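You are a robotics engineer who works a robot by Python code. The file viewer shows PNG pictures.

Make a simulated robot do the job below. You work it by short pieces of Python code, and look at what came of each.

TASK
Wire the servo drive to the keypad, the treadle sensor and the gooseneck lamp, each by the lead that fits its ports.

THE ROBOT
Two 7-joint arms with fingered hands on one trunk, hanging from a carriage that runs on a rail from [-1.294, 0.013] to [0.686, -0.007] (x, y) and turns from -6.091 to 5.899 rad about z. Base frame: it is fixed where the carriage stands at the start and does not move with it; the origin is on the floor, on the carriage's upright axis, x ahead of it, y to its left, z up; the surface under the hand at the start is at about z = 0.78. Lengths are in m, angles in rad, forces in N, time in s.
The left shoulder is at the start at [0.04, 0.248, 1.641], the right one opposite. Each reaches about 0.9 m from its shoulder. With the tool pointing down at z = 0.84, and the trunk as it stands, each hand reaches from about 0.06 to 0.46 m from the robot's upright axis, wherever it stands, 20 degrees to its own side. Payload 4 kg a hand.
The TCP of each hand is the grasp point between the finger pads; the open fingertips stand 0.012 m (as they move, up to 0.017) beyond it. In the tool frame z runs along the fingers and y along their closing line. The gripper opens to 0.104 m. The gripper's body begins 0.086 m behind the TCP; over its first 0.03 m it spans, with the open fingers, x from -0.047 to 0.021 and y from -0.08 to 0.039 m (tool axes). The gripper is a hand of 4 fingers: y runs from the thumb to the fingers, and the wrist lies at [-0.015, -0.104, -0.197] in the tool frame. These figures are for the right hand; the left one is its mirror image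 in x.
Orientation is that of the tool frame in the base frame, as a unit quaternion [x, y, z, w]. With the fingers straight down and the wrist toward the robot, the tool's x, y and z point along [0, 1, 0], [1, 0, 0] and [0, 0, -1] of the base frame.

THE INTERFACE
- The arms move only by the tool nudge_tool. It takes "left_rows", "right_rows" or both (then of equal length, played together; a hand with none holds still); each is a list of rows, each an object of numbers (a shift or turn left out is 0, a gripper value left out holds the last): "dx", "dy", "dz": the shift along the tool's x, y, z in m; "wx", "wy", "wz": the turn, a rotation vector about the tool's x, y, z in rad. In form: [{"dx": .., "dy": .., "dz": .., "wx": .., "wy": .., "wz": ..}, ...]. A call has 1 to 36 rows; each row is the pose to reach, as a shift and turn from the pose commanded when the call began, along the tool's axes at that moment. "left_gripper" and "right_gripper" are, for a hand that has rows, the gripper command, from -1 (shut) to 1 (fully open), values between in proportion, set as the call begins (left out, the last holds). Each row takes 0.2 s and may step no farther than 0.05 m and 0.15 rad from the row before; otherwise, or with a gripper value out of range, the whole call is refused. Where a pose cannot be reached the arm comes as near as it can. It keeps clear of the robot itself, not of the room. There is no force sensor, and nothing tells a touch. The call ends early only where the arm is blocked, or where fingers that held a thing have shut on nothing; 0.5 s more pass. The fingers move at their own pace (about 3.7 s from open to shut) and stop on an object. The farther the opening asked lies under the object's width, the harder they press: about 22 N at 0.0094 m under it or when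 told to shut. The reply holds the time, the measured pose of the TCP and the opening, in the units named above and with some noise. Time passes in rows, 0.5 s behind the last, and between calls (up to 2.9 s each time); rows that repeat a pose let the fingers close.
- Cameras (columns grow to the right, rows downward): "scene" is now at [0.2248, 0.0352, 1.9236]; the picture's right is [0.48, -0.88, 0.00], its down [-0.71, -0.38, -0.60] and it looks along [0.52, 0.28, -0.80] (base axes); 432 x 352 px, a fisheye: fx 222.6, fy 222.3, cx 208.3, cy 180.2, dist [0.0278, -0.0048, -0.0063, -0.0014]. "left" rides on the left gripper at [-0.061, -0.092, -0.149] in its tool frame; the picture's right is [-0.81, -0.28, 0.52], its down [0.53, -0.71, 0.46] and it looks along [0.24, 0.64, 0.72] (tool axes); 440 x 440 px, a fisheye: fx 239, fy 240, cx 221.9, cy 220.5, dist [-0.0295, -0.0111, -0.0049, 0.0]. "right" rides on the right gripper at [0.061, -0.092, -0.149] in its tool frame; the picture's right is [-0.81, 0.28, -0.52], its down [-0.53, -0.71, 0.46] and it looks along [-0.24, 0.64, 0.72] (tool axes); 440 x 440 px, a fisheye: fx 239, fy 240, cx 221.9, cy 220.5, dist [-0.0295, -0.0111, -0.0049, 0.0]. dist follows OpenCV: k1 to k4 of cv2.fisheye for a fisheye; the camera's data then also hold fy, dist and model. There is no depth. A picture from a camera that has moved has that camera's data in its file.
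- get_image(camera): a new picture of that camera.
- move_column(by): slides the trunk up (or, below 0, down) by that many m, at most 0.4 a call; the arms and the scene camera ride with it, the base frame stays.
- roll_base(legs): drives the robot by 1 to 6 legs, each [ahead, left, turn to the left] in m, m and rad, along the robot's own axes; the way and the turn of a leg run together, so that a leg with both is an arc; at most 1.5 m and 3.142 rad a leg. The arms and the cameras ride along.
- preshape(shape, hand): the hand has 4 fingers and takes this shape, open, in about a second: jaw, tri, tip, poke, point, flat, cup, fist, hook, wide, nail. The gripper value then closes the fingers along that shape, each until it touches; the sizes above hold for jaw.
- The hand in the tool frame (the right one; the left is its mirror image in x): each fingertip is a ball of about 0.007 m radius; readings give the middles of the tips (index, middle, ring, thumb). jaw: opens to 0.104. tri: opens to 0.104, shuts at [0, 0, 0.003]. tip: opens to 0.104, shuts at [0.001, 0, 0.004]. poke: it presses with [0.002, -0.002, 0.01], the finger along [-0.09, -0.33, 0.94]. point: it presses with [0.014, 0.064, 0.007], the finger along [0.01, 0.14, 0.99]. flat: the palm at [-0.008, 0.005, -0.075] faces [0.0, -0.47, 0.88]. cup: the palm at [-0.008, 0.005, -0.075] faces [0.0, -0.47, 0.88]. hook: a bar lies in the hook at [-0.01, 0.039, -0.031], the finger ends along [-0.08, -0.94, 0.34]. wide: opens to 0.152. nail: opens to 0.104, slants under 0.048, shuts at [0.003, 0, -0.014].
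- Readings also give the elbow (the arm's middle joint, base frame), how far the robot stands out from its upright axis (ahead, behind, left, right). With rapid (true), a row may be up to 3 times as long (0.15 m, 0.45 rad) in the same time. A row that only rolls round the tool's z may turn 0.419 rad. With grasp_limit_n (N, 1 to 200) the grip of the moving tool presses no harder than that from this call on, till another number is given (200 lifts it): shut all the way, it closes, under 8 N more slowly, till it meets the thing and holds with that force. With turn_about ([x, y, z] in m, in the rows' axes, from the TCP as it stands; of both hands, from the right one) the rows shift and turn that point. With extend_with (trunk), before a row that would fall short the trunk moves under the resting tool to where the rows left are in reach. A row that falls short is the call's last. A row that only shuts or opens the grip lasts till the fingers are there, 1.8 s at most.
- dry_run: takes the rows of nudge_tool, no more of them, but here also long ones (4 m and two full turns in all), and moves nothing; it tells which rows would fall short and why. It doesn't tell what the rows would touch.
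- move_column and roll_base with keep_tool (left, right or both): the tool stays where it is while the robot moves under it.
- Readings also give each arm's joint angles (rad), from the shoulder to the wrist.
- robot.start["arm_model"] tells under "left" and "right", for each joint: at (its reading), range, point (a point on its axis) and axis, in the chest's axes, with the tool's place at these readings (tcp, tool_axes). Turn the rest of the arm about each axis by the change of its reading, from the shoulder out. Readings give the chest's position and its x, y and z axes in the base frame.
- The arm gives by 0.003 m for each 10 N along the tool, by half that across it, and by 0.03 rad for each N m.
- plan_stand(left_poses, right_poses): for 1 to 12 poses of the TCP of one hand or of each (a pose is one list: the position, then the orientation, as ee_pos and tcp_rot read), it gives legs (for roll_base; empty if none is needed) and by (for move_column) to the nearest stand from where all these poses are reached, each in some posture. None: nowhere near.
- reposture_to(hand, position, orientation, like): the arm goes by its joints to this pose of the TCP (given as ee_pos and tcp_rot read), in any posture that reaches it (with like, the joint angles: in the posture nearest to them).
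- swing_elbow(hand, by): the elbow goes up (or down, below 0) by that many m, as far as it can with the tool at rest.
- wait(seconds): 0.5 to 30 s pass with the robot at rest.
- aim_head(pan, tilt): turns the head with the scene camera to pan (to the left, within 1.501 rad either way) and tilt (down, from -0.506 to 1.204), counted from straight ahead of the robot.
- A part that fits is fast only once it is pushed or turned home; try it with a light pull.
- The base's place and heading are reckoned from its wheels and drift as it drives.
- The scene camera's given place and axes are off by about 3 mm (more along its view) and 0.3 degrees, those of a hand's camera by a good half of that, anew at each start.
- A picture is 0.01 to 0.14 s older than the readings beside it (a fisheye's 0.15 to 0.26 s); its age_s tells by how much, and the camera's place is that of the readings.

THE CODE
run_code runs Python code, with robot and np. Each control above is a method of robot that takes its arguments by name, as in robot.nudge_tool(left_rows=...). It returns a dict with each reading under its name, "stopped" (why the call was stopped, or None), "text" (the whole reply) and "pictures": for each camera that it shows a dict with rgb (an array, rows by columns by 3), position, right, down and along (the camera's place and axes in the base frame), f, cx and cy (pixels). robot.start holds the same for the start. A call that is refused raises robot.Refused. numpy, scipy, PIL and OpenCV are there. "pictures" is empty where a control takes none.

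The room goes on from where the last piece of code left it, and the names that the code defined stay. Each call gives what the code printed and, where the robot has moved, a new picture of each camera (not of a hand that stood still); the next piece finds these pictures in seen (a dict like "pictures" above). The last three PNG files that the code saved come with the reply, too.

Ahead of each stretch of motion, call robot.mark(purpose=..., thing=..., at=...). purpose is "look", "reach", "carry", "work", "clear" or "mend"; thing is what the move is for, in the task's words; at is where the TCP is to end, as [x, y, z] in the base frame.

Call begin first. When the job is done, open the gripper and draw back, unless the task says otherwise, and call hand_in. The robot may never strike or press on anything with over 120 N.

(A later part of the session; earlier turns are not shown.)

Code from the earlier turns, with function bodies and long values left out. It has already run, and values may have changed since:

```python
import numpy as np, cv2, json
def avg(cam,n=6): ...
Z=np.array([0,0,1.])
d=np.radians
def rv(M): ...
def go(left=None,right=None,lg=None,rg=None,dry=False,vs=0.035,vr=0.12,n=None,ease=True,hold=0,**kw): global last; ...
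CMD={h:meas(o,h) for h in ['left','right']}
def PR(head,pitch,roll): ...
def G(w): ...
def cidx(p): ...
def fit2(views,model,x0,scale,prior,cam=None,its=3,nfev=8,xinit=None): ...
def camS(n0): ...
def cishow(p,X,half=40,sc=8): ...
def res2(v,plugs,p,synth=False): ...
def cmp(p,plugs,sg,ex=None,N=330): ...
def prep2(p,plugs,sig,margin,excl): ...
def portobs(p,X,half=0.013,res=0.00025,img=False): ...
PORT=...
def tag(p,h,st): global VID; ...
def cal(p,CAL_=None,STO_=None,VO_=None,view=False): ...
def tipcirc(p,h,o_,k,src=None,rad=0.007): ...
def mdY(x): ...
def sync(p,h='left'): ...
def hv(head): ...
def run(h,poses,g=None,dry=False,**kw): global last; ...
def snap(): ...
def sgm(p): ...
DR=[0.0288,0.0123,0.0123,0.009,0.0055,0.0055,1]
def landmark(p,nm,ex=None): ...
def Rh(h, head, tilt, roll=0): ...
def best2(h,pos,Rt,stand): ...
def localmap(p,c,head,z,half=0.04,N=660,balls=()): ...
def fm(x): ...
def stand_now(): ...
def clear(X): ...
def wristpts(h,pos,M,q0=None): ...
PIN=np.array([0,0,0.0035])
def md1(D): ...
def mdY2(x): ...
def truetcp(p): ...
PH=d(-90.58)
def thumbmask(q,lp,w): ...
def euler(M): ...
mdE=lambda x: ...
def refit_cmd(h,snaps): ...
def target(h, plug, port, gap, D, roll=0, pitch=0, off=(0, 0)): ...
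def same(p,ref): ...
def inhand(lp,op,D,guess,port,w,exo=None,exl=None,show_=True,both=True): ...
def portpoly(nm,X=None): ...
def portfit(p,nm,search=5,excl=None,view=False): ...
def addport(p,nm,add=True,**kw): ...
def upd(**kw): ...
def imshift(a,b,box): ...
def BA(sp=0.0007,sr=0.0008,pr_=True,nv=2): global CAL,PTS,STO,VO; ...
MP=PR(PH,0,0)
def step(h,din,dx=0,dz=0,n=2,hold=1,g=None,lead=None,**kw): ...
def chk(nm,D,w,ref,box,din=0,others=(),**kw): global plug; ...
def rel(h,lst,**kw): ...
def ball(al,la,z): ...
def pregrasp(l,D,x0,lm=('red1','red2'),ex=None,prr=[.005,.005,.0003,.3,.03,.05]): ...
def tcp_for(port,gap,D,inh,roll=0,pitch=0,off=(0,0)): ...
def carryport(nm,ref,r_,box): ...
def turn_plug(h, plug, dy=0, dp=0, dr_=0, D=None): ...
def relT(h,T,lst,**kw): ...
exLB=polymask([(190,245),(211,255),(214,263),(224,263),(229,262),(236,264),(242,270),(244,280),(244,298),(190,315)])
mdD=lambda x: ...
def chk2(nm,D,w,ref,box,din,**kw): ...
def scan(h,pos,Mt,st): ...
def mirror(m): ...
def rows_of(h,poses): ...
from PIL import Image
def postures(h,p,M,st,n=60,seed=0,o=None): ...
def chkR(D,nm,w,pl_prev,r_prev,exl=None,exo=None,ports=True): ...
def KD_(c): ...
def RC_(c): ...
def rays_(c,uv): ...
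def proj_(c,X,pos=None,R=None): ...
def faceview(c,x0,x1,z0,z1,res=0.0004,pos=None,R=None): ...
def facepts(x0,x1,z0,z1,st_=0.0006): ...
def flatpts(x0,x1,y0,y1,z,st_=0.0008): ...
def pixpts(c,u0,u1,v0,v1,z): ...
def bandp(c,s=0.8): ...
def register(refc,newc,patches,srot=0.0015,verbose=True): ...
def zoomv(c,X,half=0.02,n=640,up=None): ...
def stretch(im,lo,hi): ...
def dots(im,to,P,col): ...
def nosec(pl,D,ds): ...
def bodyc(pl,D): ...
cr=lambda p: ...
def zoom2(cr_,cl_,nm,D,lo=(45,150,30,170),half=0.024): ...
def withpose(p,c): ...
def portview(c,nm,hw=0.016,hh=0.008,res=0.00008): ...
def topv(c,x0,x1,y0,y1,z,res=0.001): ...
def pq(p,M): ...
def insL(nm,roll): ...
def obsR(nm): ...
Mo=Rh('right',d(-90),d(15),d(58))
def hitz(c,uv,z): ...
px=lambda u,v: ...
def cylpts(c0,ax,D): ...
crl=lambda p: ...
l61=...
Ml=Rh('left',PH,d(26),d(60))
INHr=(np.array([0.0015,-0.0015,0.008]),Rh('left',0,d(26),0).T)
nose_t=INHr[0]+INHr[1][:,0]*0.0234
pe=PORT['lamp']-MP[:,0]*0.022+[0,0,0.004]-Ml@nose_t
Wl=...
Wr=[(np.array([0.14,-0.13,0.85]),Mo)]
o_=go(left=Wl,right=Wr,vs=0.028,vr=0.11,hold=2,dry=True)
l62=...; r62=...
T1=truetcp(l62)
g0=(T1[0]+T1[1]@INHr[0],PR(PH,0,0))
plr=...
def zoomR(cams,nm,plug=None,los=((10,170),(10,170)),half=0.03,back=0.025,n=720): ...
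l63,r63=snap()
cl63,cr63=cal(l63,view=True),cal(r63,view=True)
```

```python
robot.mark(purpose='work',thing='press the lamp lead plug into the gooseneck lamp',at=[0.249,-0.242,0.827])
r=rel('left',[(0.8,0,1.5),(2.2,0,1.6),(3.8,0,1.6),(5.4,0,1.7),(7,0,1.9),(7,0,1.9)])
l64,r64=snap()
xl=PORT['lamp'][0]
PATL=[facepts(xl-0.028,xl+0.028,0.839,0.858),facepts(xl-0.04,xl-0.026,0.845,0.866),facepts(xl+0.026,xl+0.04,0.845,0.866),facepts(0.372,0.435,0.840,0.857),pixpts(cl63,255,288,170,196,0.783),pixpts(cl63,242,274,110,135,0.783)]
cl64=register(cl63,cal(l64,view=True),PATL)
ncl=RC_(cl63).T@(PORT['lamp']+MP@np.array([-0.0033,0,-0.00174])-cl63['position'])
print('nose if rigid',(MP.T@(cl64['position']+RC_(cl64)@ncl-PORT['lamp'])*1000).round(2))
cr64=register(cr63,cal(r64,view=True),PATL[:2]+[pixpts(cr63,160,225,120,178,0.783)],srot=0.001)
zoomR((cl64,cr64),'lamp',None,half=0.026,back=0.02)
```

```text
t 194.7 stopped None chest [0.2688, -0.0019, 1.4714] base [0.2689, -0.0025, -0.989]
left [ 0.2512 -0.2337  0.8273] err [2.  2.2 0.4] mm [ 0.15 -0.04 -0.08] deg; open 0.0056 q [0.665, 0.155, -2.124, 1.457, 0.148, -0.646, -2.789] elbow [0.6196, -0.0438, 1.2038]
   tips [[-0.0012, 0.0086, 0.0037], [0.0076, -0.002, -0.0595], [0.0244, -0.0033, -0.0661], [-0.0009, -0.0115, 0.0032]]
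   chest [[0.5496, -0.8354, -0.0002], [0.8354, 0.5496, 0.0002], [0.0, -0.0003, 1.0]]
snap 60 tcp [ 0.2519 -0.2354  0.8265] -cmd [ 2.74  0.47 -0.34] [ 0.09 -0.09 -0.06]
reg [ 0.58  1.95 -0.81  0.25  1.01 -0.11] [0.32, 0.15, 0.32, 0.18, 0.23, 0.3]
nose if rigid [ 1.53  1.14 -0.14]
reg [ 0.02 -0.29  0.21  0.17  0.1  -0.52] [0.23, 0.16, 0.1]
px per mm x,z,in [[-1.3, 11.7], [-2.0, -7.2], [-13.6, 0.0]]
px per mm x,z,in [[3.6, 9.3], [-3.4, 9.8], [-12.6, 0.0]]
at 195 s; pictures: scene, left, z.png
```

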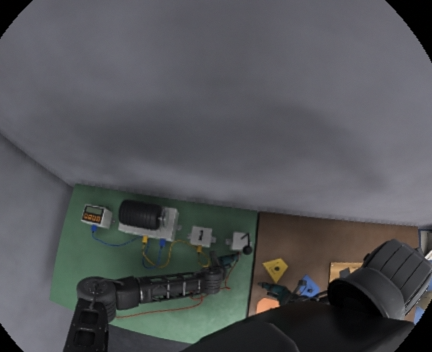

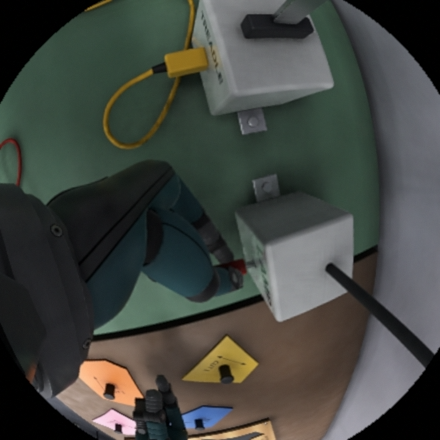

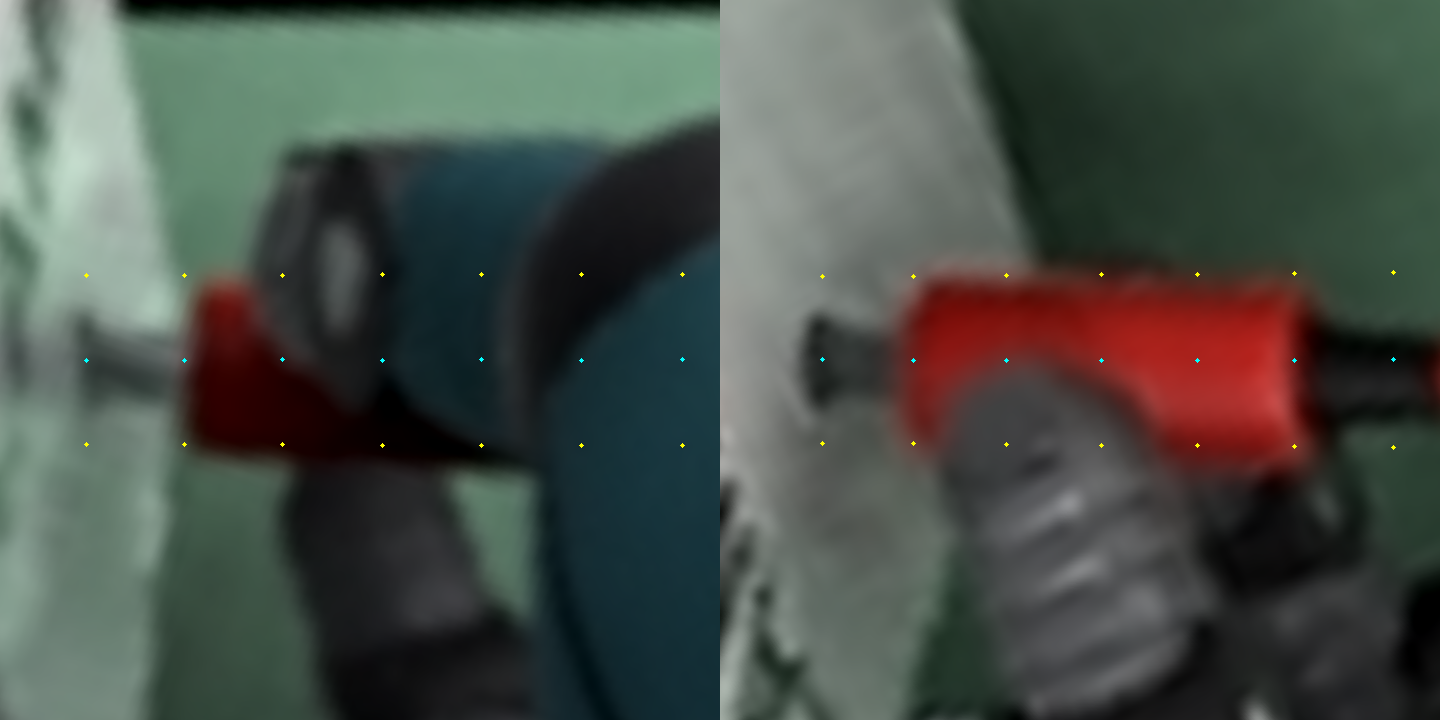

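```python
def chkL(nm,clr,crr,PL_,PR_):
    l,r_=snap()
    cl_=register(clr,cal(l,view=True),PL_)
    print('nose if rigid',(MP.T@(cl_['position']+RC_(cl_)@ncl-PORT[nm])*1000).round(2))
    cr_=register(crr,cal(r_,view=True),PR_,srot=0.001)
    zoomR((cl_,cr_),nm,None,half=0.026,back=0.02)
    return l,r_
PATLR=PATL[:2]+[pixpts(cr63,160,225,120,178,0.783)]
r=rel('left',[(1.5,-1.1,0.3),(4,-1.5,0.8),(6.5,-1.8,1.3),(9,-2.0,1.7),(9,-2.0,1.7)])
l65,r65=chkL('lamp',cl63,cr63,PATL,PATLR)
```

```text
t 195.8 stopped None chest [0.2697, -0.0015, 1.4717] base [0.2689, -0.0025, -0.989]
left [ 0.25  -0.239  0.828] err [ 2.9  5.8 -0.6] mm [ 0.5  -0.17 -0.15] deg; open 0.0061 q [0.675, 0.138, -2.126, 1.447, 0.175, -0.644, -2.798] elbow [0.6195, -0.0477, 1.2064]
   tips [[-0.0012, 0.0086, 0.0037], [0.0076, -0.002, -0.0595], [0.0253, -0.004, -0.0647], [-0.002, -0.0105, 0.0033]]
   chest [[0.5496, -0.8354, -0.001], [0.8354, 0.5496, 0.0011], [-0.0004, -0.0014, 1.0]]
snap 61 tcp [ 0.2496 -0.2396  0.8266] -cmd [ 2.53  5.23 -2.01] [ 0.46 -0.17 -0.09]
reg [ 1.01  2.61 -0.77 -4.01  0.76 -0.81] [0.56, 0.21, 0.55, 0.27, 0.24, 0.28]
nose if rigid [ 5.72 -0.68 -0.12]
reg [-0.86 -0.61 -0.37  0.38 -0.61 -0.95] [0.28, 0.26, 0.15]
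px per mm x,z,in [[-1.1, 11.8], [-1.8, -7.2], [-13.7, 0.0]]
px per mm x,z,in [[3.6, 9.3], [-3.5, 9.8], [-12.6, 0.0]]
at 196 s; pictures: scene, left, z.png
```

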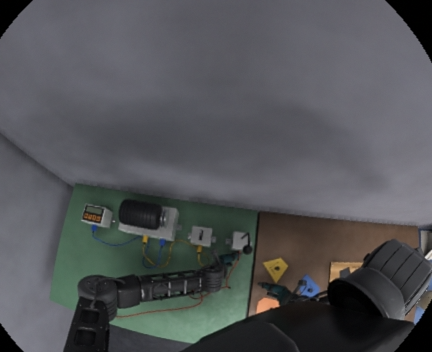

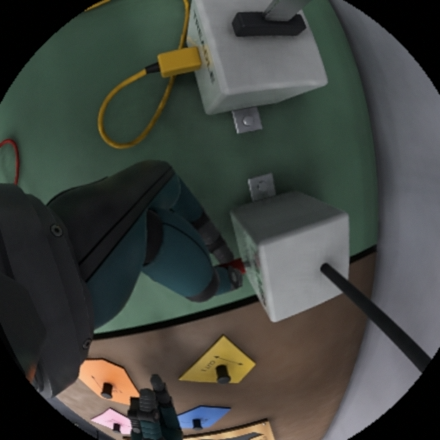

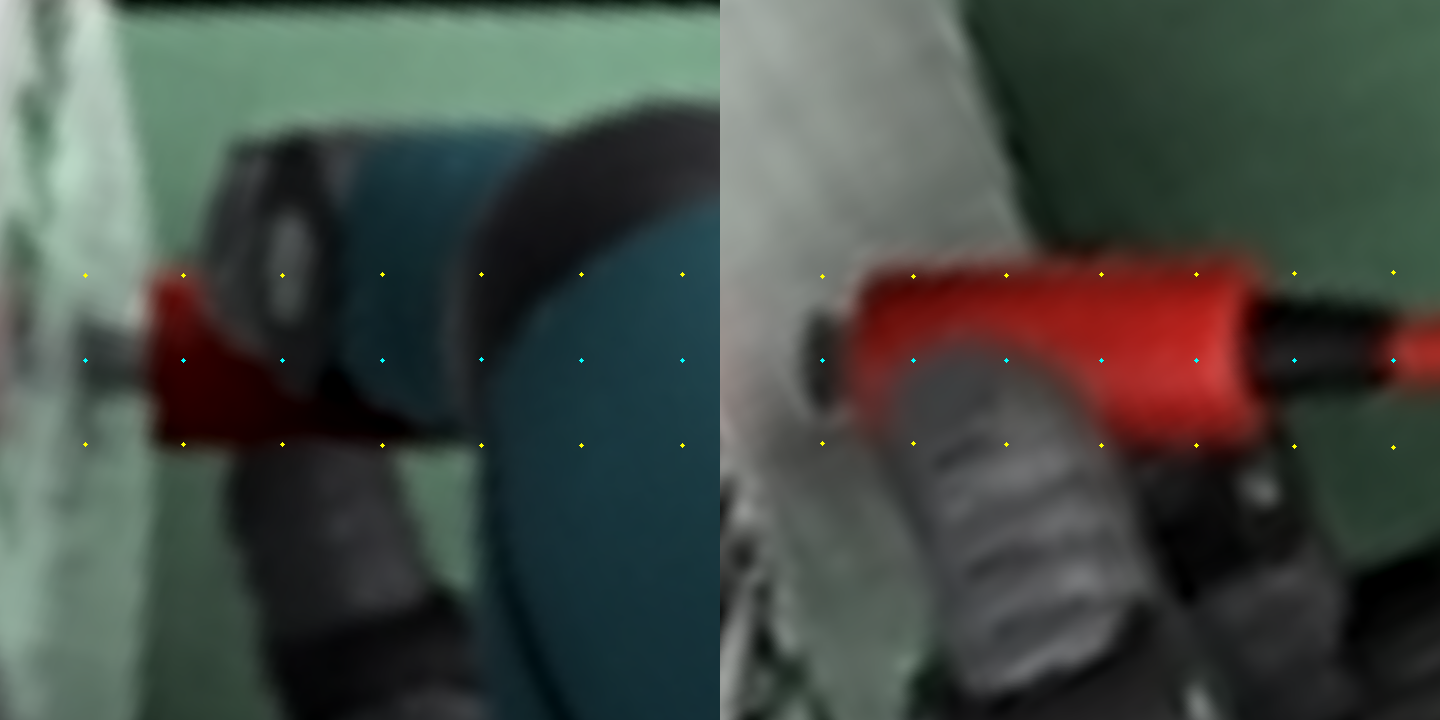

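```python
r=rel('left',[(2.5,0.2,0.6),(5,0.3,1.0),(7.2,0.3,1.3),(9,0.3,1.5),(9,0.3,1.5)])
l66,r66=chkL('lamp',cl63,cr63,PATL,PATLR)
```

```text
t 197.0 stopped None chest [0.2696, -0.0011, 1.4717] base [0.2689, -0.0025, -0.989]
left [ 0.2508 -0.2433  0.8274] err [ 3.5 10.5 -2.7] mm [ 0.63 -0.25 -0.11] deg; open 0.0057 q [0.688, 0.126, -2.129, 1.433, 0.202, -0.635, -2.808] elbow [0.6192, -0.055, 1.2112]
   tips [[-0.0012, 0.0086, 0.0037], [0.0076, -0.002, -0.0595], [0.0253, -0.004, -0.0647], [0.0004, -0.0107, 0.0029]]
   chest [[0.5496, -0.8354, -0.0015], [0.8354, 0.5496, 0.0013], [-0.0003, -0.002, 1.0]]
snap 62 tcp [ 0.2506 -0.2449  0.8265] -cmd [ 3.32  8.94 -3.53] [ 0.59 -0.17 -0.11]
reg [ 0.21  1.62  0.24 -3.22 -0.9  -1.5 ] [0.86, 0.3, 0.77, 0.41, 0.26, 0.36]
nose if rigid [11.79 -0.19  0.62]
reg [-0.4   0.43  0.76  0.38 -0.28 -0.53] [0.57, 0.2, 0.17]
px per mm x,z,in [[-0.8, 11.9], [-1.4, -7.2], [-13.8, 0.0]]
px per mm x,z,in [[3.7, 9.3], [-3.5, 9.8], [-12.6, -0.0]]
at 197 s; pictures: scene, left, z.png
```

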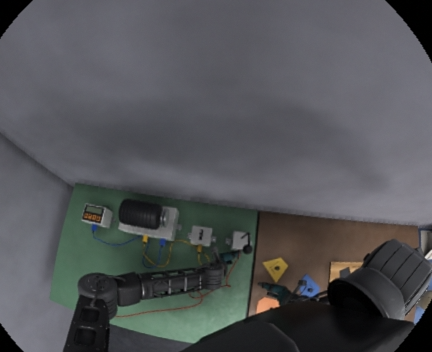

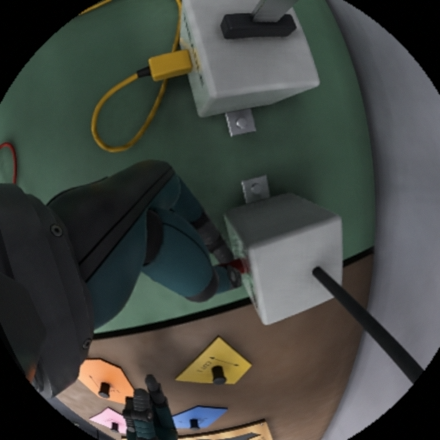

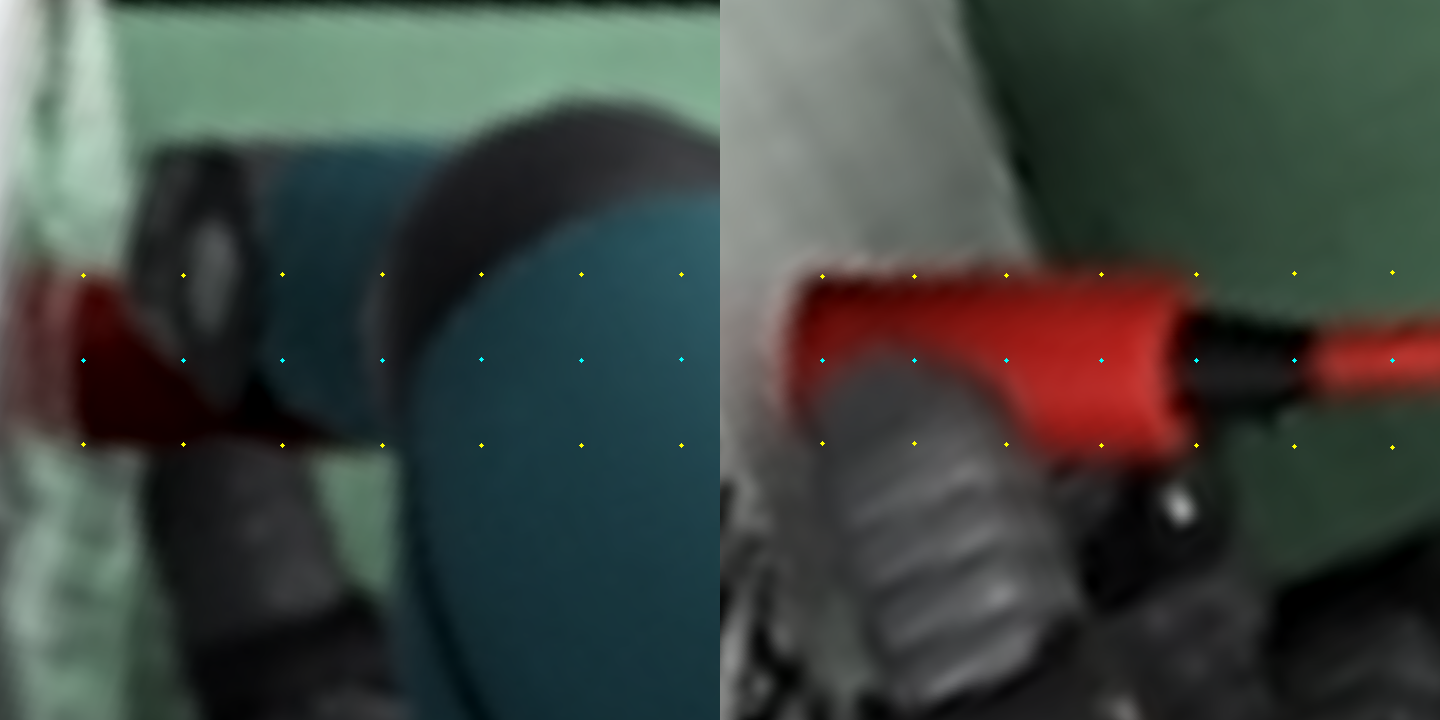

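```python
robot.mark(purpose='work',thing='light pull on the lamp lead plug at the gooseneck lamp',at=[0.249,-0.239,0.827])
r=rel('left',[(-4,0.3,-0.9),(-8.5,0.6,-1.9),(-12.5,0.9,-2.8),(-16,1.1,-3.3),(-16,1.1,-3.3)])
l67,r67=chkL('lamp',cl63,cr63,PATL,PATLR)
sc=avg('scene')
Image.fromarray(stretch(topv(sc,0.1,1.0,-0.4,0.25,0.785,res=0.0006),0,200)).save('s.png')
```

```text
t 198.5 stopped None chest [0.2704, -0.0024, 1.471] base [0.2689, -0.0025, -0.989]
left [ 0.2511 -0.2416  0.8278] err [ 2.5 -3.7  1. ] mm [-0.18 -0.05  0.02] deg; open 0.0063 q [0.67, 0.141, -2.126, 1.443, 0.154, -0.641, -2.786] elbow [0.6166, -0.0472, 1.206]
   tips [[-0.0015, 0.0082, 0.0032], [0.0076, -0.002, -0.0595], [0.0244, -0.0048, -0.0658], [-0.0036, -0.0122, 0.0029]]
   chest [[0.5496, -0.8354, 0.0004], [0.8354, 0.5496, -0.0004], [0.0001, 0.0006, 1.0]]
snap 63 tcp [ 0.2512 -0.2416  0.8269] -cmd [ 2.63 -3.73  0.18] [-0.08 -0.22 -0.05]
reg [-0.03  1.26 -1.2  -2.81  1.87  0.92] [0.73, 0.26, 0.61, 0.26, 0.27, 0.3]
nose if rigid [ 9.03 -0.23  0.14]
reg [-1.98 -0.72 -0.51 -0.17 -0.08  0.12] [0.36, 0.25, 0.13]
px per mm x,z,in [[-1.0, 11.8], [-1.7, -7.2], [-13.7, 0.0]]
px per mm x,z,in [[3.6, 9.3], [-3.4, 9.8], [-12.6, 0.0]]
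at 199 s; pictures: scene, right, left, z.png, s.png
```

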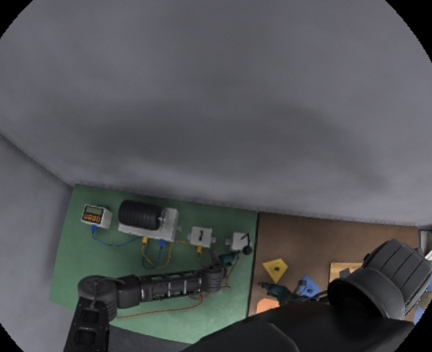

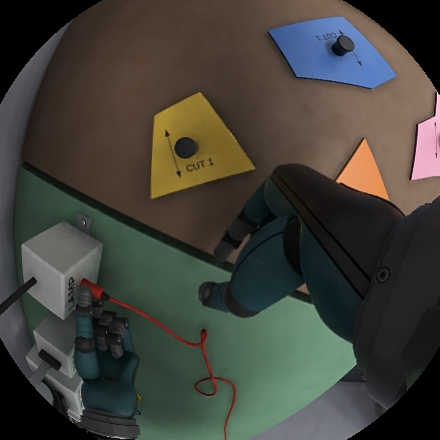

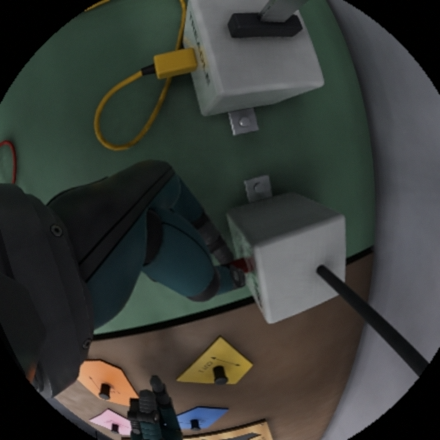

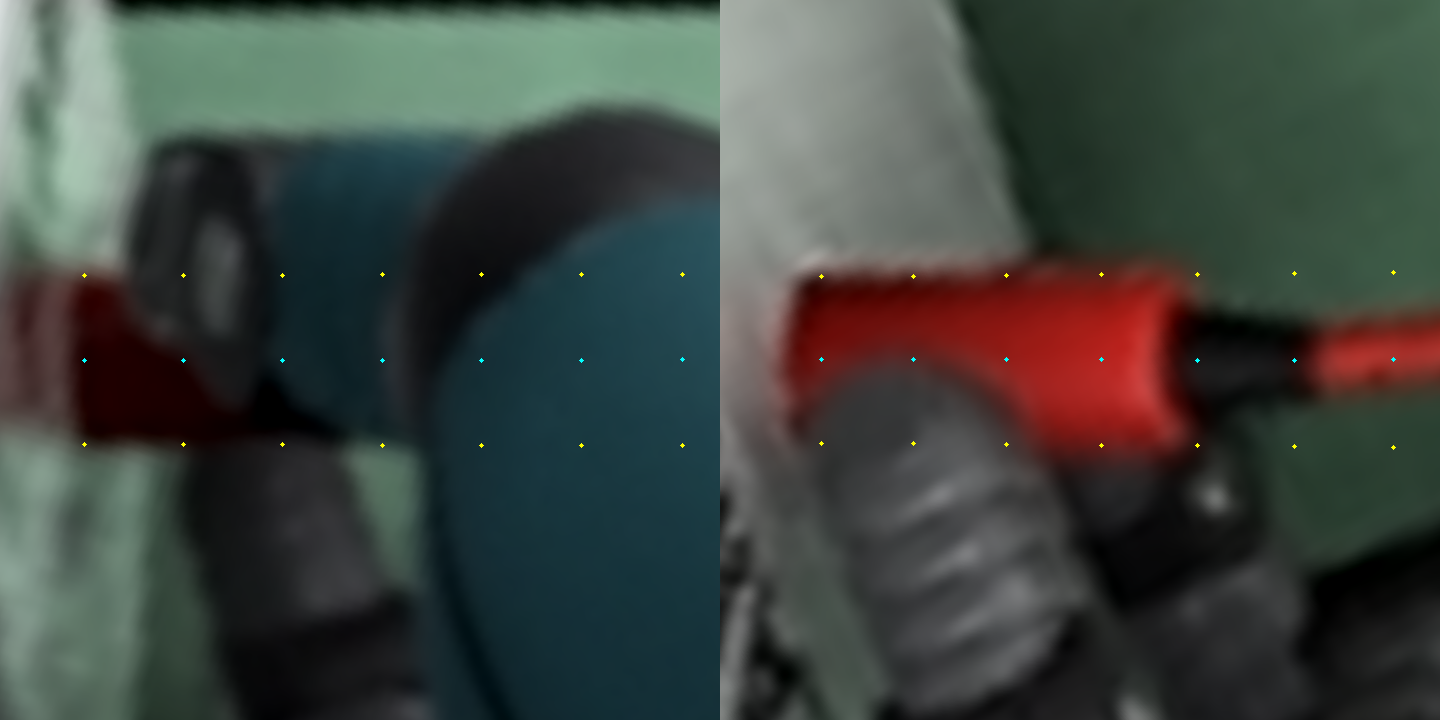

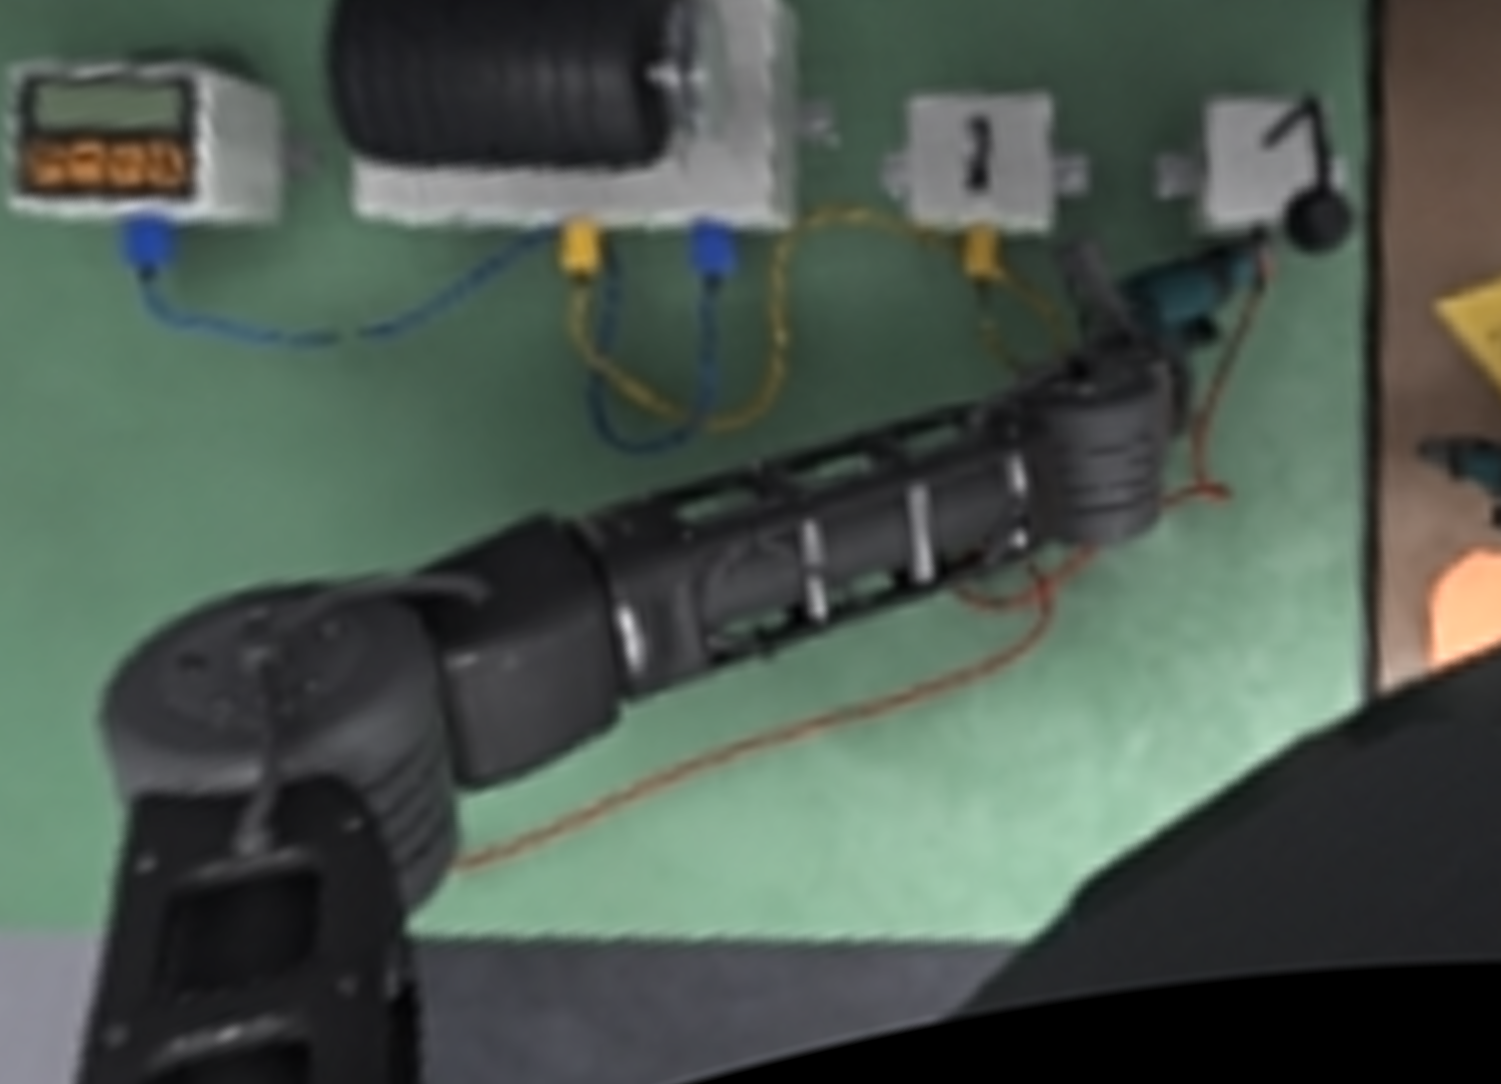

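```python
p0,M0=CMD['left']; p0=p0+MP[:,0]*0.003
Mg=Rh('left',d(21),d(26),0); a_,lf=hv(d(21))
red1=np.array([0.779,0.1285,0.7867])
pg=red1-Mg@PIN-lf*0.0005-a_*0.0028; pg[2]=0.7915
W=[(p0+[0.021,0.008,0.012],M0),(p0+[0.05,0.06,0.045],M0),(np.array([0.45,-0.07,0.885]),Rh('left',d(-72),d(26),d(40))),(np.array([0.69,0.07,0.865]),Rh('left',d(-5),d(26),d(8))),(pg+[-0.003,-0.002,0.038],Mg),(pg+[0,0,0.018],Mg)]
o_=go(left=W,vs=0.028,vr=0.11,hold=2,dry=True)
if 'every row is in reach' in o_:
    robot.mark(purpose='clear',thing='lamp lead plug in the gooseneck lamp',at=list(p0+[0.05,0.06,0.045]))
    r=rel('left',[(3,0,0.2)]*3,g=G(0.024))
    if r['left_opening']>0.018:
        robot.mark(purpose='reach',thing='second lamp lead plug',at=list(pg))
        r=go(left=W,vs=0.028,vr=0.11,hold=2)
        l68,r68=snap(); cl=cal(l68)
        im,to=zoomv(cl,red1,0.035,n=700); im=stretch(im,5,150); b,n_=cylpts(red1,a_,DR); dots(im,to,b,(255,255,0)); dots(im,to,n_,(0,255,255))
        im2,to=zoomv(register(cr63,cal(r68,view=True),PATLR,srot=0.001),PORT['lamp']-MP[:,0]*0.02,0.035,n=700); im2=stretch(im2,10,170); b,n_=cylpts(PORT['lamp']-MP[:,0]*DR[0]/2,MP[:,0],DR); dots(im2,to,b,(255,255,0))
        Image.fromarray(np.hstack([im,im2])).save('z.png')
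```

```text
31 rows: every row is in reach
left fingertips at the last pose, as now bent (base frame): [[0.776, 0.134, 0.807], [0.747, 0.112, 0.859], [0.73, 0.104, 0.857], [0.785, 0.116, 0.808]]
t 199.7 stopped None chest [0.2705, -0.0019, 1.471] base [0.2689, -0.0025, -0.989]
left [ 0.2512 -0.2411  0.8276] err [ 2.7 -0.2  0.6] mm [ 0.15 -0.04 -0.08] deg; open 0.0252 q [0.674, 0.14, -2.128, 1.442, 0.164, -0.639, -2.789] elbow [0.6185, -0.0468, 1.2084]
   tips [[0.0003, 0.0201, 0.0042], [0.0095, -0.0035, -0.0504], [0.025, -0.0062, -0.0583], [-0.0001, -0.02, 0.0032]]
   chest [[0.5496, -0.8354, 0.0], [0.8354, 0.5496, 0.0], [0.0, 0.0, 1.0]]
t 206.5 stopped None chest [0.2706, -0.0019, 1.4709] base [0.2689, -0.0025, -0.989]
left [0.7768 0.1277 0.8085] err [ 1.7  1.2 -1. ] mm [-0.1  -0.25  0.15] deg; open 0.0251 q [0.534, 0.974, -1.756, 1.429, 0.955, -1.309, -2.332] elbow [0.7627, 0.1528, 1.2876]
   tips [[0.0003, 0.0201, 0.0042], [0.0086, -0.0043, -0.0477], [0.0247, -0.0073, -0.0558], [0.0005, -0.0205, 0.0026]]
["left joints allow a turn about the tool's z of: [1.571, -1.92]"]
snap 64 tcp [0.7764 0.1289 0.8085] -cmd [ 1.26  2.44 -0.95] [-0.08 -0.17  0.27]
reg [-1.36 -0.03 -0.92  0.34 -0.25  0.52] [0.27, 0.29, 0.09]
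at 206 s; pictures: scene, left, z.png
```

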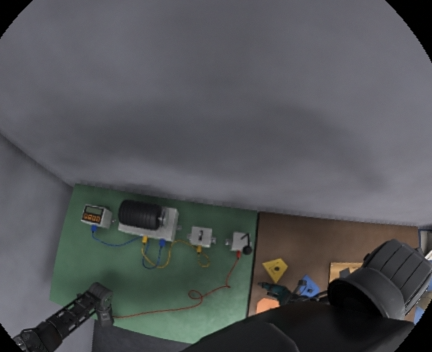

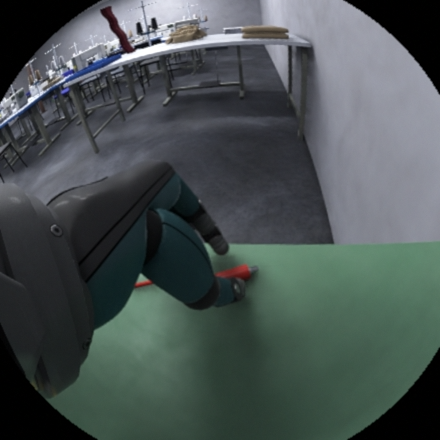

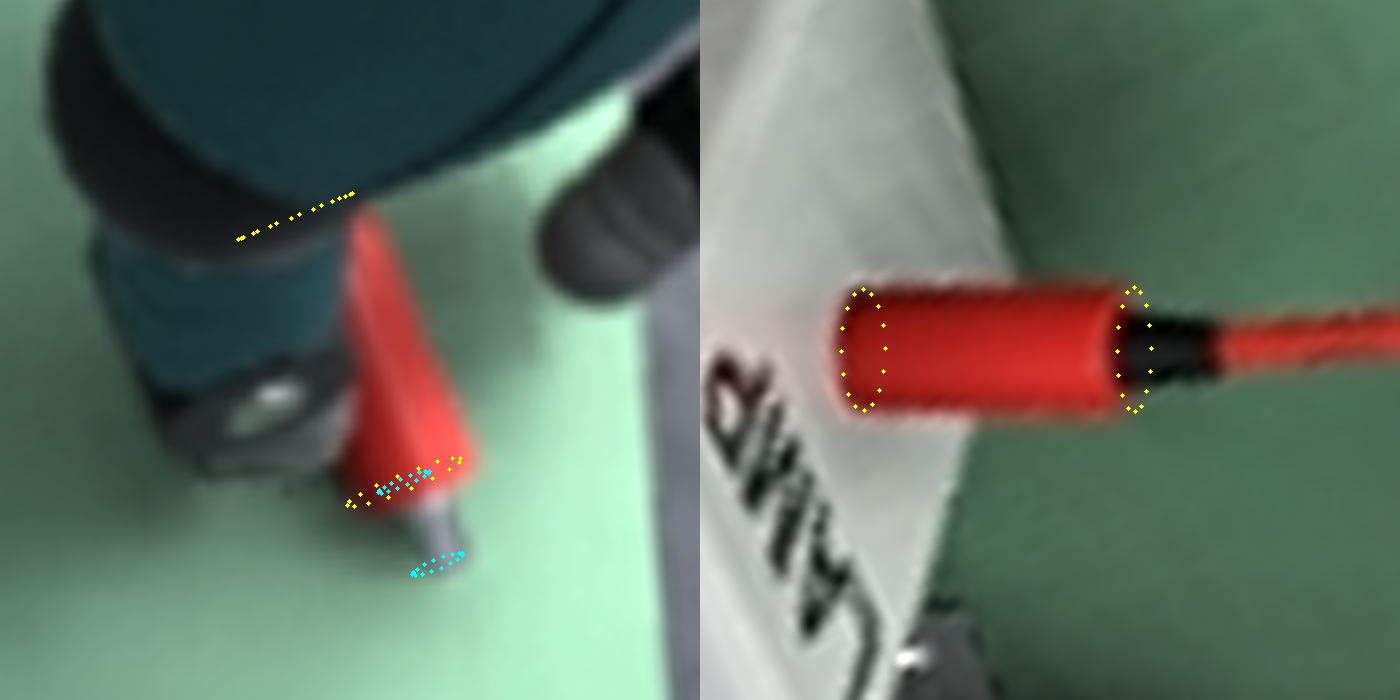

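```python
p1=pg-lf*0.0012
r=go(left=[(p1+[0,0,0.0004],Mg)],vs=0.007,hold=0)
r=run('left',[(p1,Mg)]*4,g=-1)
l69,r69=snap()
if 0.004<r['left_opening']<0.014:
    robot.mark(purpose='carry',thing='lamp lead plug to the servo drive',at=[0.715,-0.245,0.827])
    r=go(left=[(p1+[-0.001,-0.002,0.016],Mg),(p1+[-0.004,-0.014,0.036],Mg)],vs=0.009,hold=0)
    l70,r70=snap()
    Image.fromarray(np.hstack([stretch(crl(l69),5,130),stretch(crl(l70),5,130)])).save('y.png')
st=stand_now()
for pr_ in ([0.30,-0.09,0.89],[0.45,-0.09,0.89],[0.60,-0.10,0.885]):
    sols=postures('right',pr_,Mo,st,n=30)
    print('---',pr_)
    for s in sols[::max(1,len(sols)//7)]: print(np.round(s[0],2),s[1][3].round(3),round(s[2],3),round(s[3],3))
```

```text
t 207.5 stopped None chest [0.2706, -0.0019, 1.4709] base [0.2689, -0.0025, -0.989]
left [0.7777 0.1255 0.7919] err [2.1 0.1 0. ] mm [-0.1  -0.25  0.15] deg; open 0.0252 q [0.518, 0.929, -1.754, 1.358, 0.958, -1.285, -2.346] elbow [0.7561, 0.1476, 1.278]
   tips [[0.0003, 0.0201, 0.0042], [0.0086, -0.0043, -0.0477], [0.0247, -0.0073, -0.0558], [-0.0016, -0.0193, 0.0031]]
["left joints allow a turn about the tool's z of: [1.571, -1.92]"]
t 209.6 stopped None chest [0.271, -0.0034, 1.47] base [0.2689, -0.0025, -0.989]
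left [0.7792 0.1253 0.7925] err [ 3.6 -0.1  1. ] mm [ 0.03 -0.34  0.17] deg; open 0.0068 q [0.518, 0.929, -1.754, 1.354, 0.96, -1.285, -2.347] elbow [0.7561, 0.1476, 1.278]
   tips [[-0.0011, 0.0089, 0.0035], [0.0083, -0.0039, -0.0573], [0.025, -0.0051, -0.0642], [0.0, -0.011, 0.0025]]
snap 65 tcp [0.7788 0.1257 0.7923] -cmd [3.26 0.37 0.8 ] [ 0.06 -0.33  0.21]
t 211.1 stopped stopped in row 6 (left hand): the held thing left the tool; the commanded pose is now the measured one chest [0.2707, -0.0035, 1.47] base [0.2689, -0.0025, -0.989]
left [0.7729 0.1121 0.8283] err [1.3 0.7 0.8] mm [-0.24 -0.14  0.1 ] deg; open 0.0 q [0.56, 1.002, -1.74, 1.51, 0.955, -1.368, -2.313] elbow [0.7705, 0.1549, 1.2997]
   tips [[-0.0016, 0.0051, 0.0041], [0.0092, -0.0039, -0.0475], [0.0254, -0.0063, -0.056], [0.0013, -0.0059, 0.0031]]
t: 211.1
left_ee_pos: [0.7729, 0.1121, 0.8283]
left_tcp_rot: [-0.179, 0.958, 0.039, 0.222]
left_opening: 0.0
left_shape: tip
left_fingertips: [[-0.0016, 0.0051, 0.0041], [0.0092, -0.0039, -0.0475], [0.0254, -0.0063, -0.056], [0.0013, -0.0059, 0.0031]]
left_joint angles: [0.56, 1.002, -1.74, 1.51, 0.955, -1.368, -2.313]
left_elbow: [0.7705, 0.1549, 1.2997]
right_ee_pos: [0.1381, -0.1309, 0.8492]
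right_tcp_rot: [-0.569, 0.658, -0.42, 0.26]
right_opening: 0.0223
right_shape: tip
right_fingertips: [[-0.0006, 0.0187, 0.0035], [-0.0082, -0.0042, -0.047], [-0.0244, -0.007, -0.0563], [0.0003, -0.0182, 0.003]]
right_joint angles: [-0.696, 0.871, -1.042, 1.878, -0.869, -0.724, -2.11]
right_elbow: [-0.1857, -0.1836, 1.2842]
left joints allow a turn about the tool's z of: [1.571, -1.745]
trunk travel left (down, up): [-0.593, 0.17]
robot x, y, heading: [0.2689, -0.0025, -0.989]
stands out: [0.326, 0.162, 0.576, 0.559]
chest position: [0.2707, -0.0035, 1.47]
chest axes: [[0.5496, -0.8354, 0.0001], [0.8354, 0.5496, 0.0], [0.0, 0.0, 1.0]]
head pan, tilt: [-0.45, 1.197]
stopped in row 6 (left hand): the held thing left the tool; the commanded pose is now the measured one
["left joints allow a turn about the tool's z of: [1.571, -1.745]", 'stopped in row 6 (left hand): the held thing left the tool; the commanded pose is now the measured one']
snap 66 tcp [0.774  0.1117 0.8276] -cmd [2.4  0.37 0.11] [-0.1  -0.16  0.33]
--- [0.3, -0.09, 0.89]
[-0.61  0.51 -1.07  1.94 -0.68 -0.98 -2.55] [-0.114 -0.115  1.219] 0.226 0.42
[-0.4   0.58 -1.3   1.94 -0.63 -1.09 -2.38] [-0.101 -0.17   1.202] 0.223 0.388
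[ 0.13  0.57 -1.87  1.94 -0.45 -1.3  -2.  ] [-0.026 -0.28   1.183] 0.191 0.303
[ 0.3   0.51 -2.06  1.94 -0.37 -1.36 -1.86] [ 0.013 -0.309  1.183] 0.172 0.268
[ 0.6   0.3  -2.4   1.94 -0.17 -1.45 -1.54] [ 0.111 -0.348  1.197] 0.13 0.208
[ 0.7   0.18 -2.52  1.94 -0.08 -1.47 -1.4 ] [ 0.156 -0.353  1.208] 0.118 0.195
[ 0.7   0.18 -2.52  1.94 -0.08 -1.47 -1.4 ] [ 0.156 -0.353  1.208] 0.118 0.195
[ 0.7   0.18 -2.52  1.94 -0.08 -1.47 -1.4 ] [ 0.157 -0.353  1.208] 0.118 0.195
[ 0.7   0.18 -2.52  1.94 -0.08 -1.47 -1.4 ] [ 0.157 -0.353  1.208] 0.118 0.195
--- [0.45, -0.09, 0.89]
[-0.36  0.15 -1.14  1.7  -0.57 -1.12 -2.67] [ 0.012 -0.098  1.162] 0.204 0.3
[-0.07  0.23 -1.44  1.7  -0.4  -1.25 -2.41] [ 0.038 -0.182  1.148] 0.16 0.24
[ 0.37  0.19 -1.9   1.7  -0.11 -1.36 -2.  ] [ 0.118 -0.282  1.165] 0.098 0.175
[ 0.46  0.15 -1.99  1.7  -0.04 -1.36 -1.91] [ 0.141 -0.297  1.174] 0.093 0.167
[ 0.64  0.06 -2.17  1.7   0.09 -1.36 -1.73] [ 0.189 -0.319  1.198] 0.101 0.167
[ 0.82 -0.1  -2.36  1.7   0.26 -1.32 -1.5 ] [ 0.25  -0.327  1.235] 0.134 0.197
[ 0.88 -0.16 -2.42  1.7   0.31 -1.3  -1.42] [ 0.271 -0.325  1.25 ] 0.148 0.214
[ 0.94 -0.23 -2.48  1.7   0.37 -1.27 -1.34] [ 0.291 -0.321  1.265] 0.162 0.231
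[ 0.95 -0.25 -2.5   1.7   0.38 -1.26 -1.31] [ 0.298 -0.318  1.271] 0.167 0.238
--- [0.6, -0.1, 0.885]
[-0.16 -0.27 -1.04  1.23 -0.56 -1.08 -2.74] [ 0.16  -0.082  1.166] 0.198 0.222
[ 0.23 -0.15 -1.51  1.23 -0.15 -1.21 -2.36] [ 0.192 -0.19   1.163] 0.123 0.144
[ 0.36 -0.15 -1.66  1.23 -0.02 -1.22 -2.24] [ 0.211 -0.218  1.173] 0.119 0.139
[ 0.53 -0.19 -1.87  1.23  0.16 -1.21 -2.07] [ 0.242 -0.249  1.195] 0.135 0.155
[ 0.62 -0.22 -1.98  1.23  0.27 -1.18 -1.97] [ 0.262 -0.261  1.211] 0.152 0.172
[ 0.65 -0.23 -2.01  1.23  0.3  -1.18 -1.94] [ 0.267 -0.264  1.216] 0.157 0.177
[ 0.77 -0.3  -2.16  1.23  0.43 -1.13 -1.81] [ 0.295 -0.272  1.241] 0.186 0.208
[ 0.8  -0.32 -2.2   1.23  0.47 -1.12 -1.78] [ 0.302 -0.273  1.248] 0.195 0.217
[ 0.84 -0.35 -2.24  1.23  0.51 -1.1  -1.74] [ 0.31  -0.273  1.257] 0.204 0.227
[ 0.84 -0.35 -2.25  1.23  0.51 -1.1  -1.74] [ 0.311 -0.273  1.257] 0.205 0.228
[ 0.84 -0.35 -2.25  1.23  0.51 -1.1  -1.74] [ 0.311 -0.273  1.258] 0.205 0.228
[ 0.84 -0.35 -2.25  1.23  0.52 -1.1  -1.74] [ 0.312 -0.273  1.258] 0.206 0.229
[ 0.84 -0.35 -2.25  1.23  0.52 -1.1  -1.74] [ 0.312 -0.273  1.258] 0.206 0.229
at 211 s; pictures: scene, left, y.png
```

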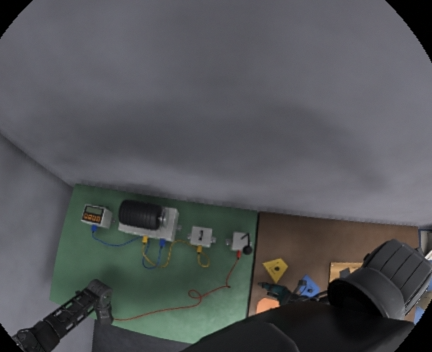

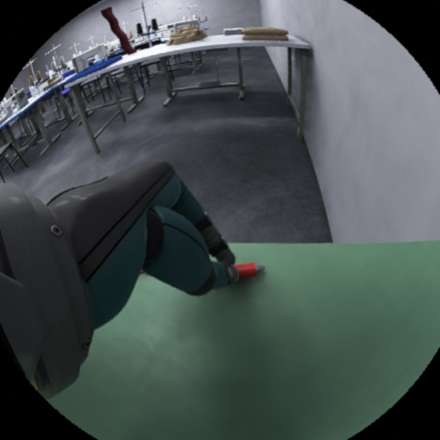

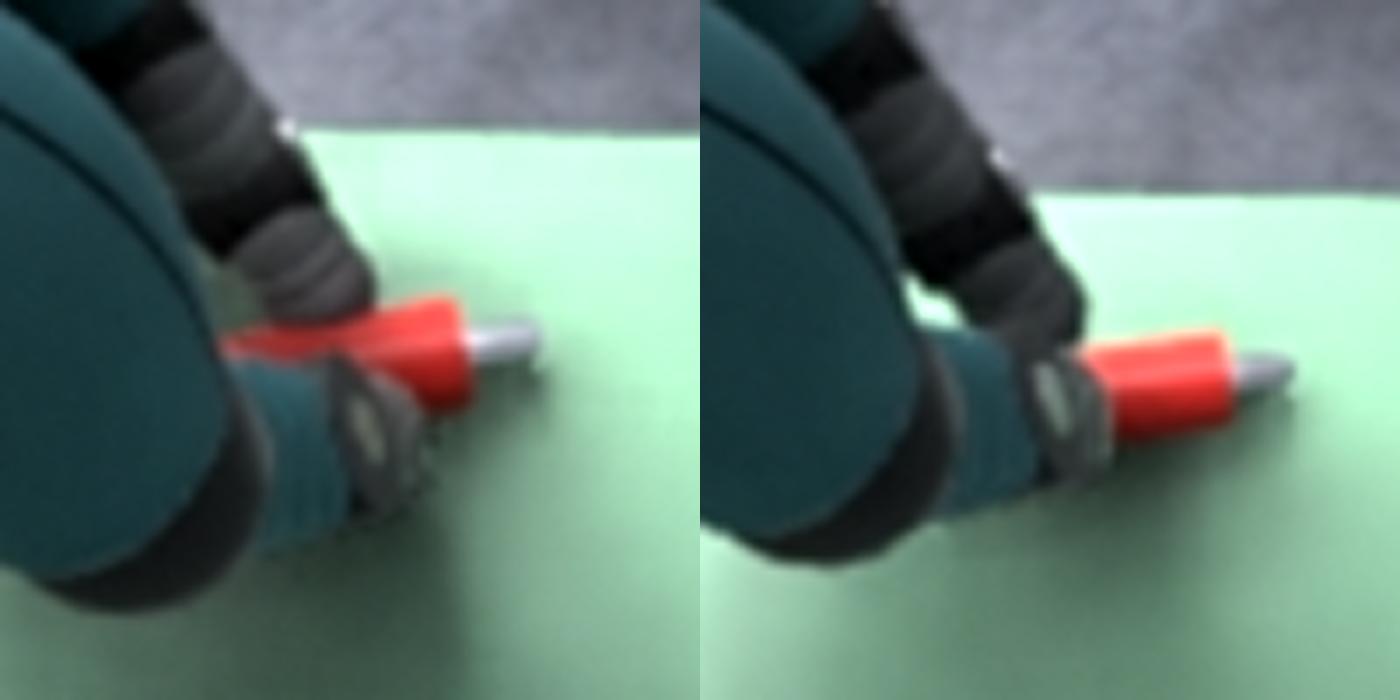

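```python
cl=cal(l70)
x0,x1,y0,y1,res=0.74,0.83,0.095,0.165,0.0001
im=stretch(topv(cl,x0,x1,y0,y1,0.7867,res=res),5,190)
def toT(P): 
    P=np.asarray(P).reshape(-1,3); D_=P-cl['position']; Q=cl['position']+D_*((0.7867-cl['position'][2])/D_[:,2])[:,None]
    return np.stack([(x1-Q[:,0])/res,(Q[:,1]-y0)/res],1)
f_=topv(cl,x0,x1,y0,y1,0.7867,res=res); red=(f_[...,0]-f_[...,1])/(f_[...,0]+f_[...,1]+10)
for xx in np.arange(0.780,0.799,0.002):
    col=red[:,int((x1-xx)/res)]; idx=np.where(col>0.18)[0]
    if len(idx): print(round(xx,3),round(y0+idx[0]*res,4),round(y0+idx[-1]*res,4),round(y0+(idx[0]+idx[-1])/2*res,4))
Image.fromarray(im).save('z.png')
print(CMD['left'][0],truetcp(l70)[0])
```

```text
0.78 0.1281 0.1351 0.1316
0.782 0.1219 0.1354 0.1286
0.784 0.1207 0.1356 0.1281
0.786 0.121 0.1361 0.1286
0.788 0.1215 0.1365 0.129
0.79 0.1218 0.137 0.1294
0.792 0.1224 0.1374 0.1299
0.794 0.1229 0.1376 0.1302
0.796 0.1235 0.1363 0.1299
[0.7716 0.1114 0.8275] [0.774  0.1117 0.8276]
at 211 s; pictures: z.png
```

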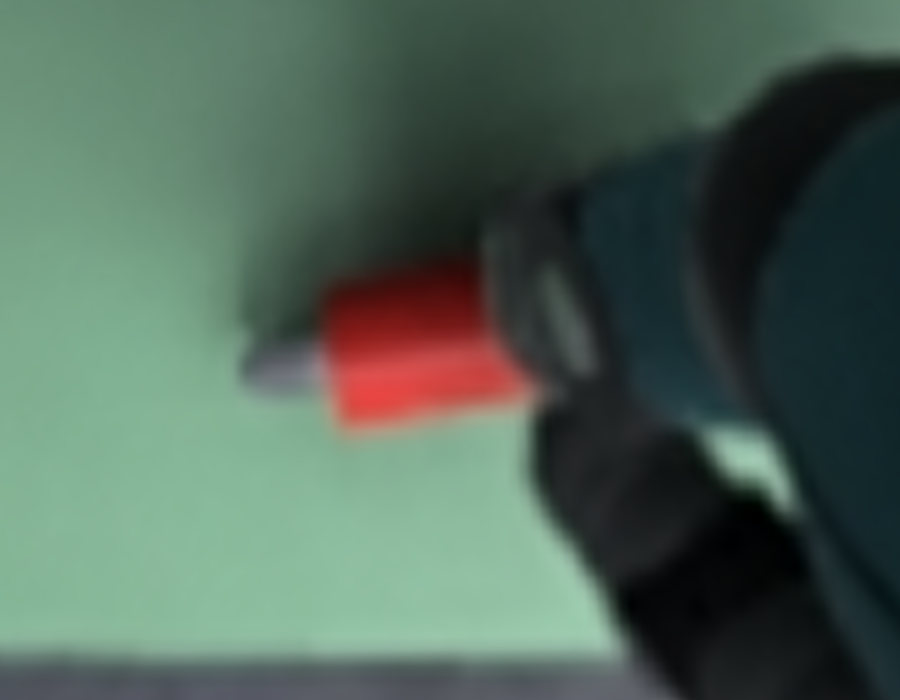

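```python
a_,lf=hv(d(12)); Mg=Rh('left',d(12),d(19),d(3))
red1=np.array([0.7827,0.1278,0.7867])
pg=red1-Mg@PIN-np.array([0.0024,0.0004,0])-a_*0.0005+lf*0.0005; pg[2]=0.7912
robot.mark(purpose='mend',thing='pick the slipped lamp lead plug up again',at=list(pg))
r=go(left=[(pg+[0,0,0.022],Mg)],lg=G(0.021),n=4)
if r['left_opening']>0.018:
    r=go(left=[(pg,Mg)],vs=0.008,hold=1)
    l71,r71=snap(); cl=cal(l71)
    im,to=zoomv(cl,red1,0.035,n=700); im=stretch(im,5,150); b,n_=cylpts(red1,a_,DR); dots(im,to,b,(255,255,0)); dots(im,to,n_,(0,255,255))
    Image.fromarray(np.hstack([im,stretch(crl(l71),5,130)])).save('z.png')
```

```text
t 212.5 stopped None chest [0.2707, -0.0035, 1.47] base [0.2689, -0.0025, -0.989]
left [0.7802 0.1284 0.814 ] err [1.6 0.7 0.8] mm [-0.05 -0.26  0.06] deg; open 0.0249 q [0.536, 1.077, -1.773, 1.545, 0.871, -1.208, -2.466] elbow [0.7746, 0.1754, 1.3146]
   tips [[0.0005, 0.0192, 0.0048], [0.0076, -0.0037, -0.0474], [0.0253, -0.007, -0.0551], [0.0, -0.0187, 0.0015]]
["left joints allow a turn about the tool's z of: [1.571, -2.094]"]
t 214.0 stopped None chest [0.2708, -0.0034, 1.4701] base [0.2689, -0.0025, -0.989]
left [0.7797 0.1287 0.7937] err [1.1 1.  2.5] mm [ 0.27 -0.22  0.23] deg; open 0.0184 q [0.513, 1.018, -1.772, 1.456, 0.878, -1.178, -2.478] elbow [0.7672, 0.1673, 1.2946]
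   tips [[-0.001, 0.016, 0.0036], [0.0076, -0.0037, -0.0474], [0.0253, -0.007, -0.0551], [0.0004, -0.019, 0.0033]]
["left joints allow a turn about the tool's z of: [1.745, -4.014]"]
snap 67 tcp [0.779  0.1305 0.7933] -cmd [0.45 2.75 2.14] [ 0.26 -0.21  0.27]
at 214 s; pictures: scene, left, z.png
```

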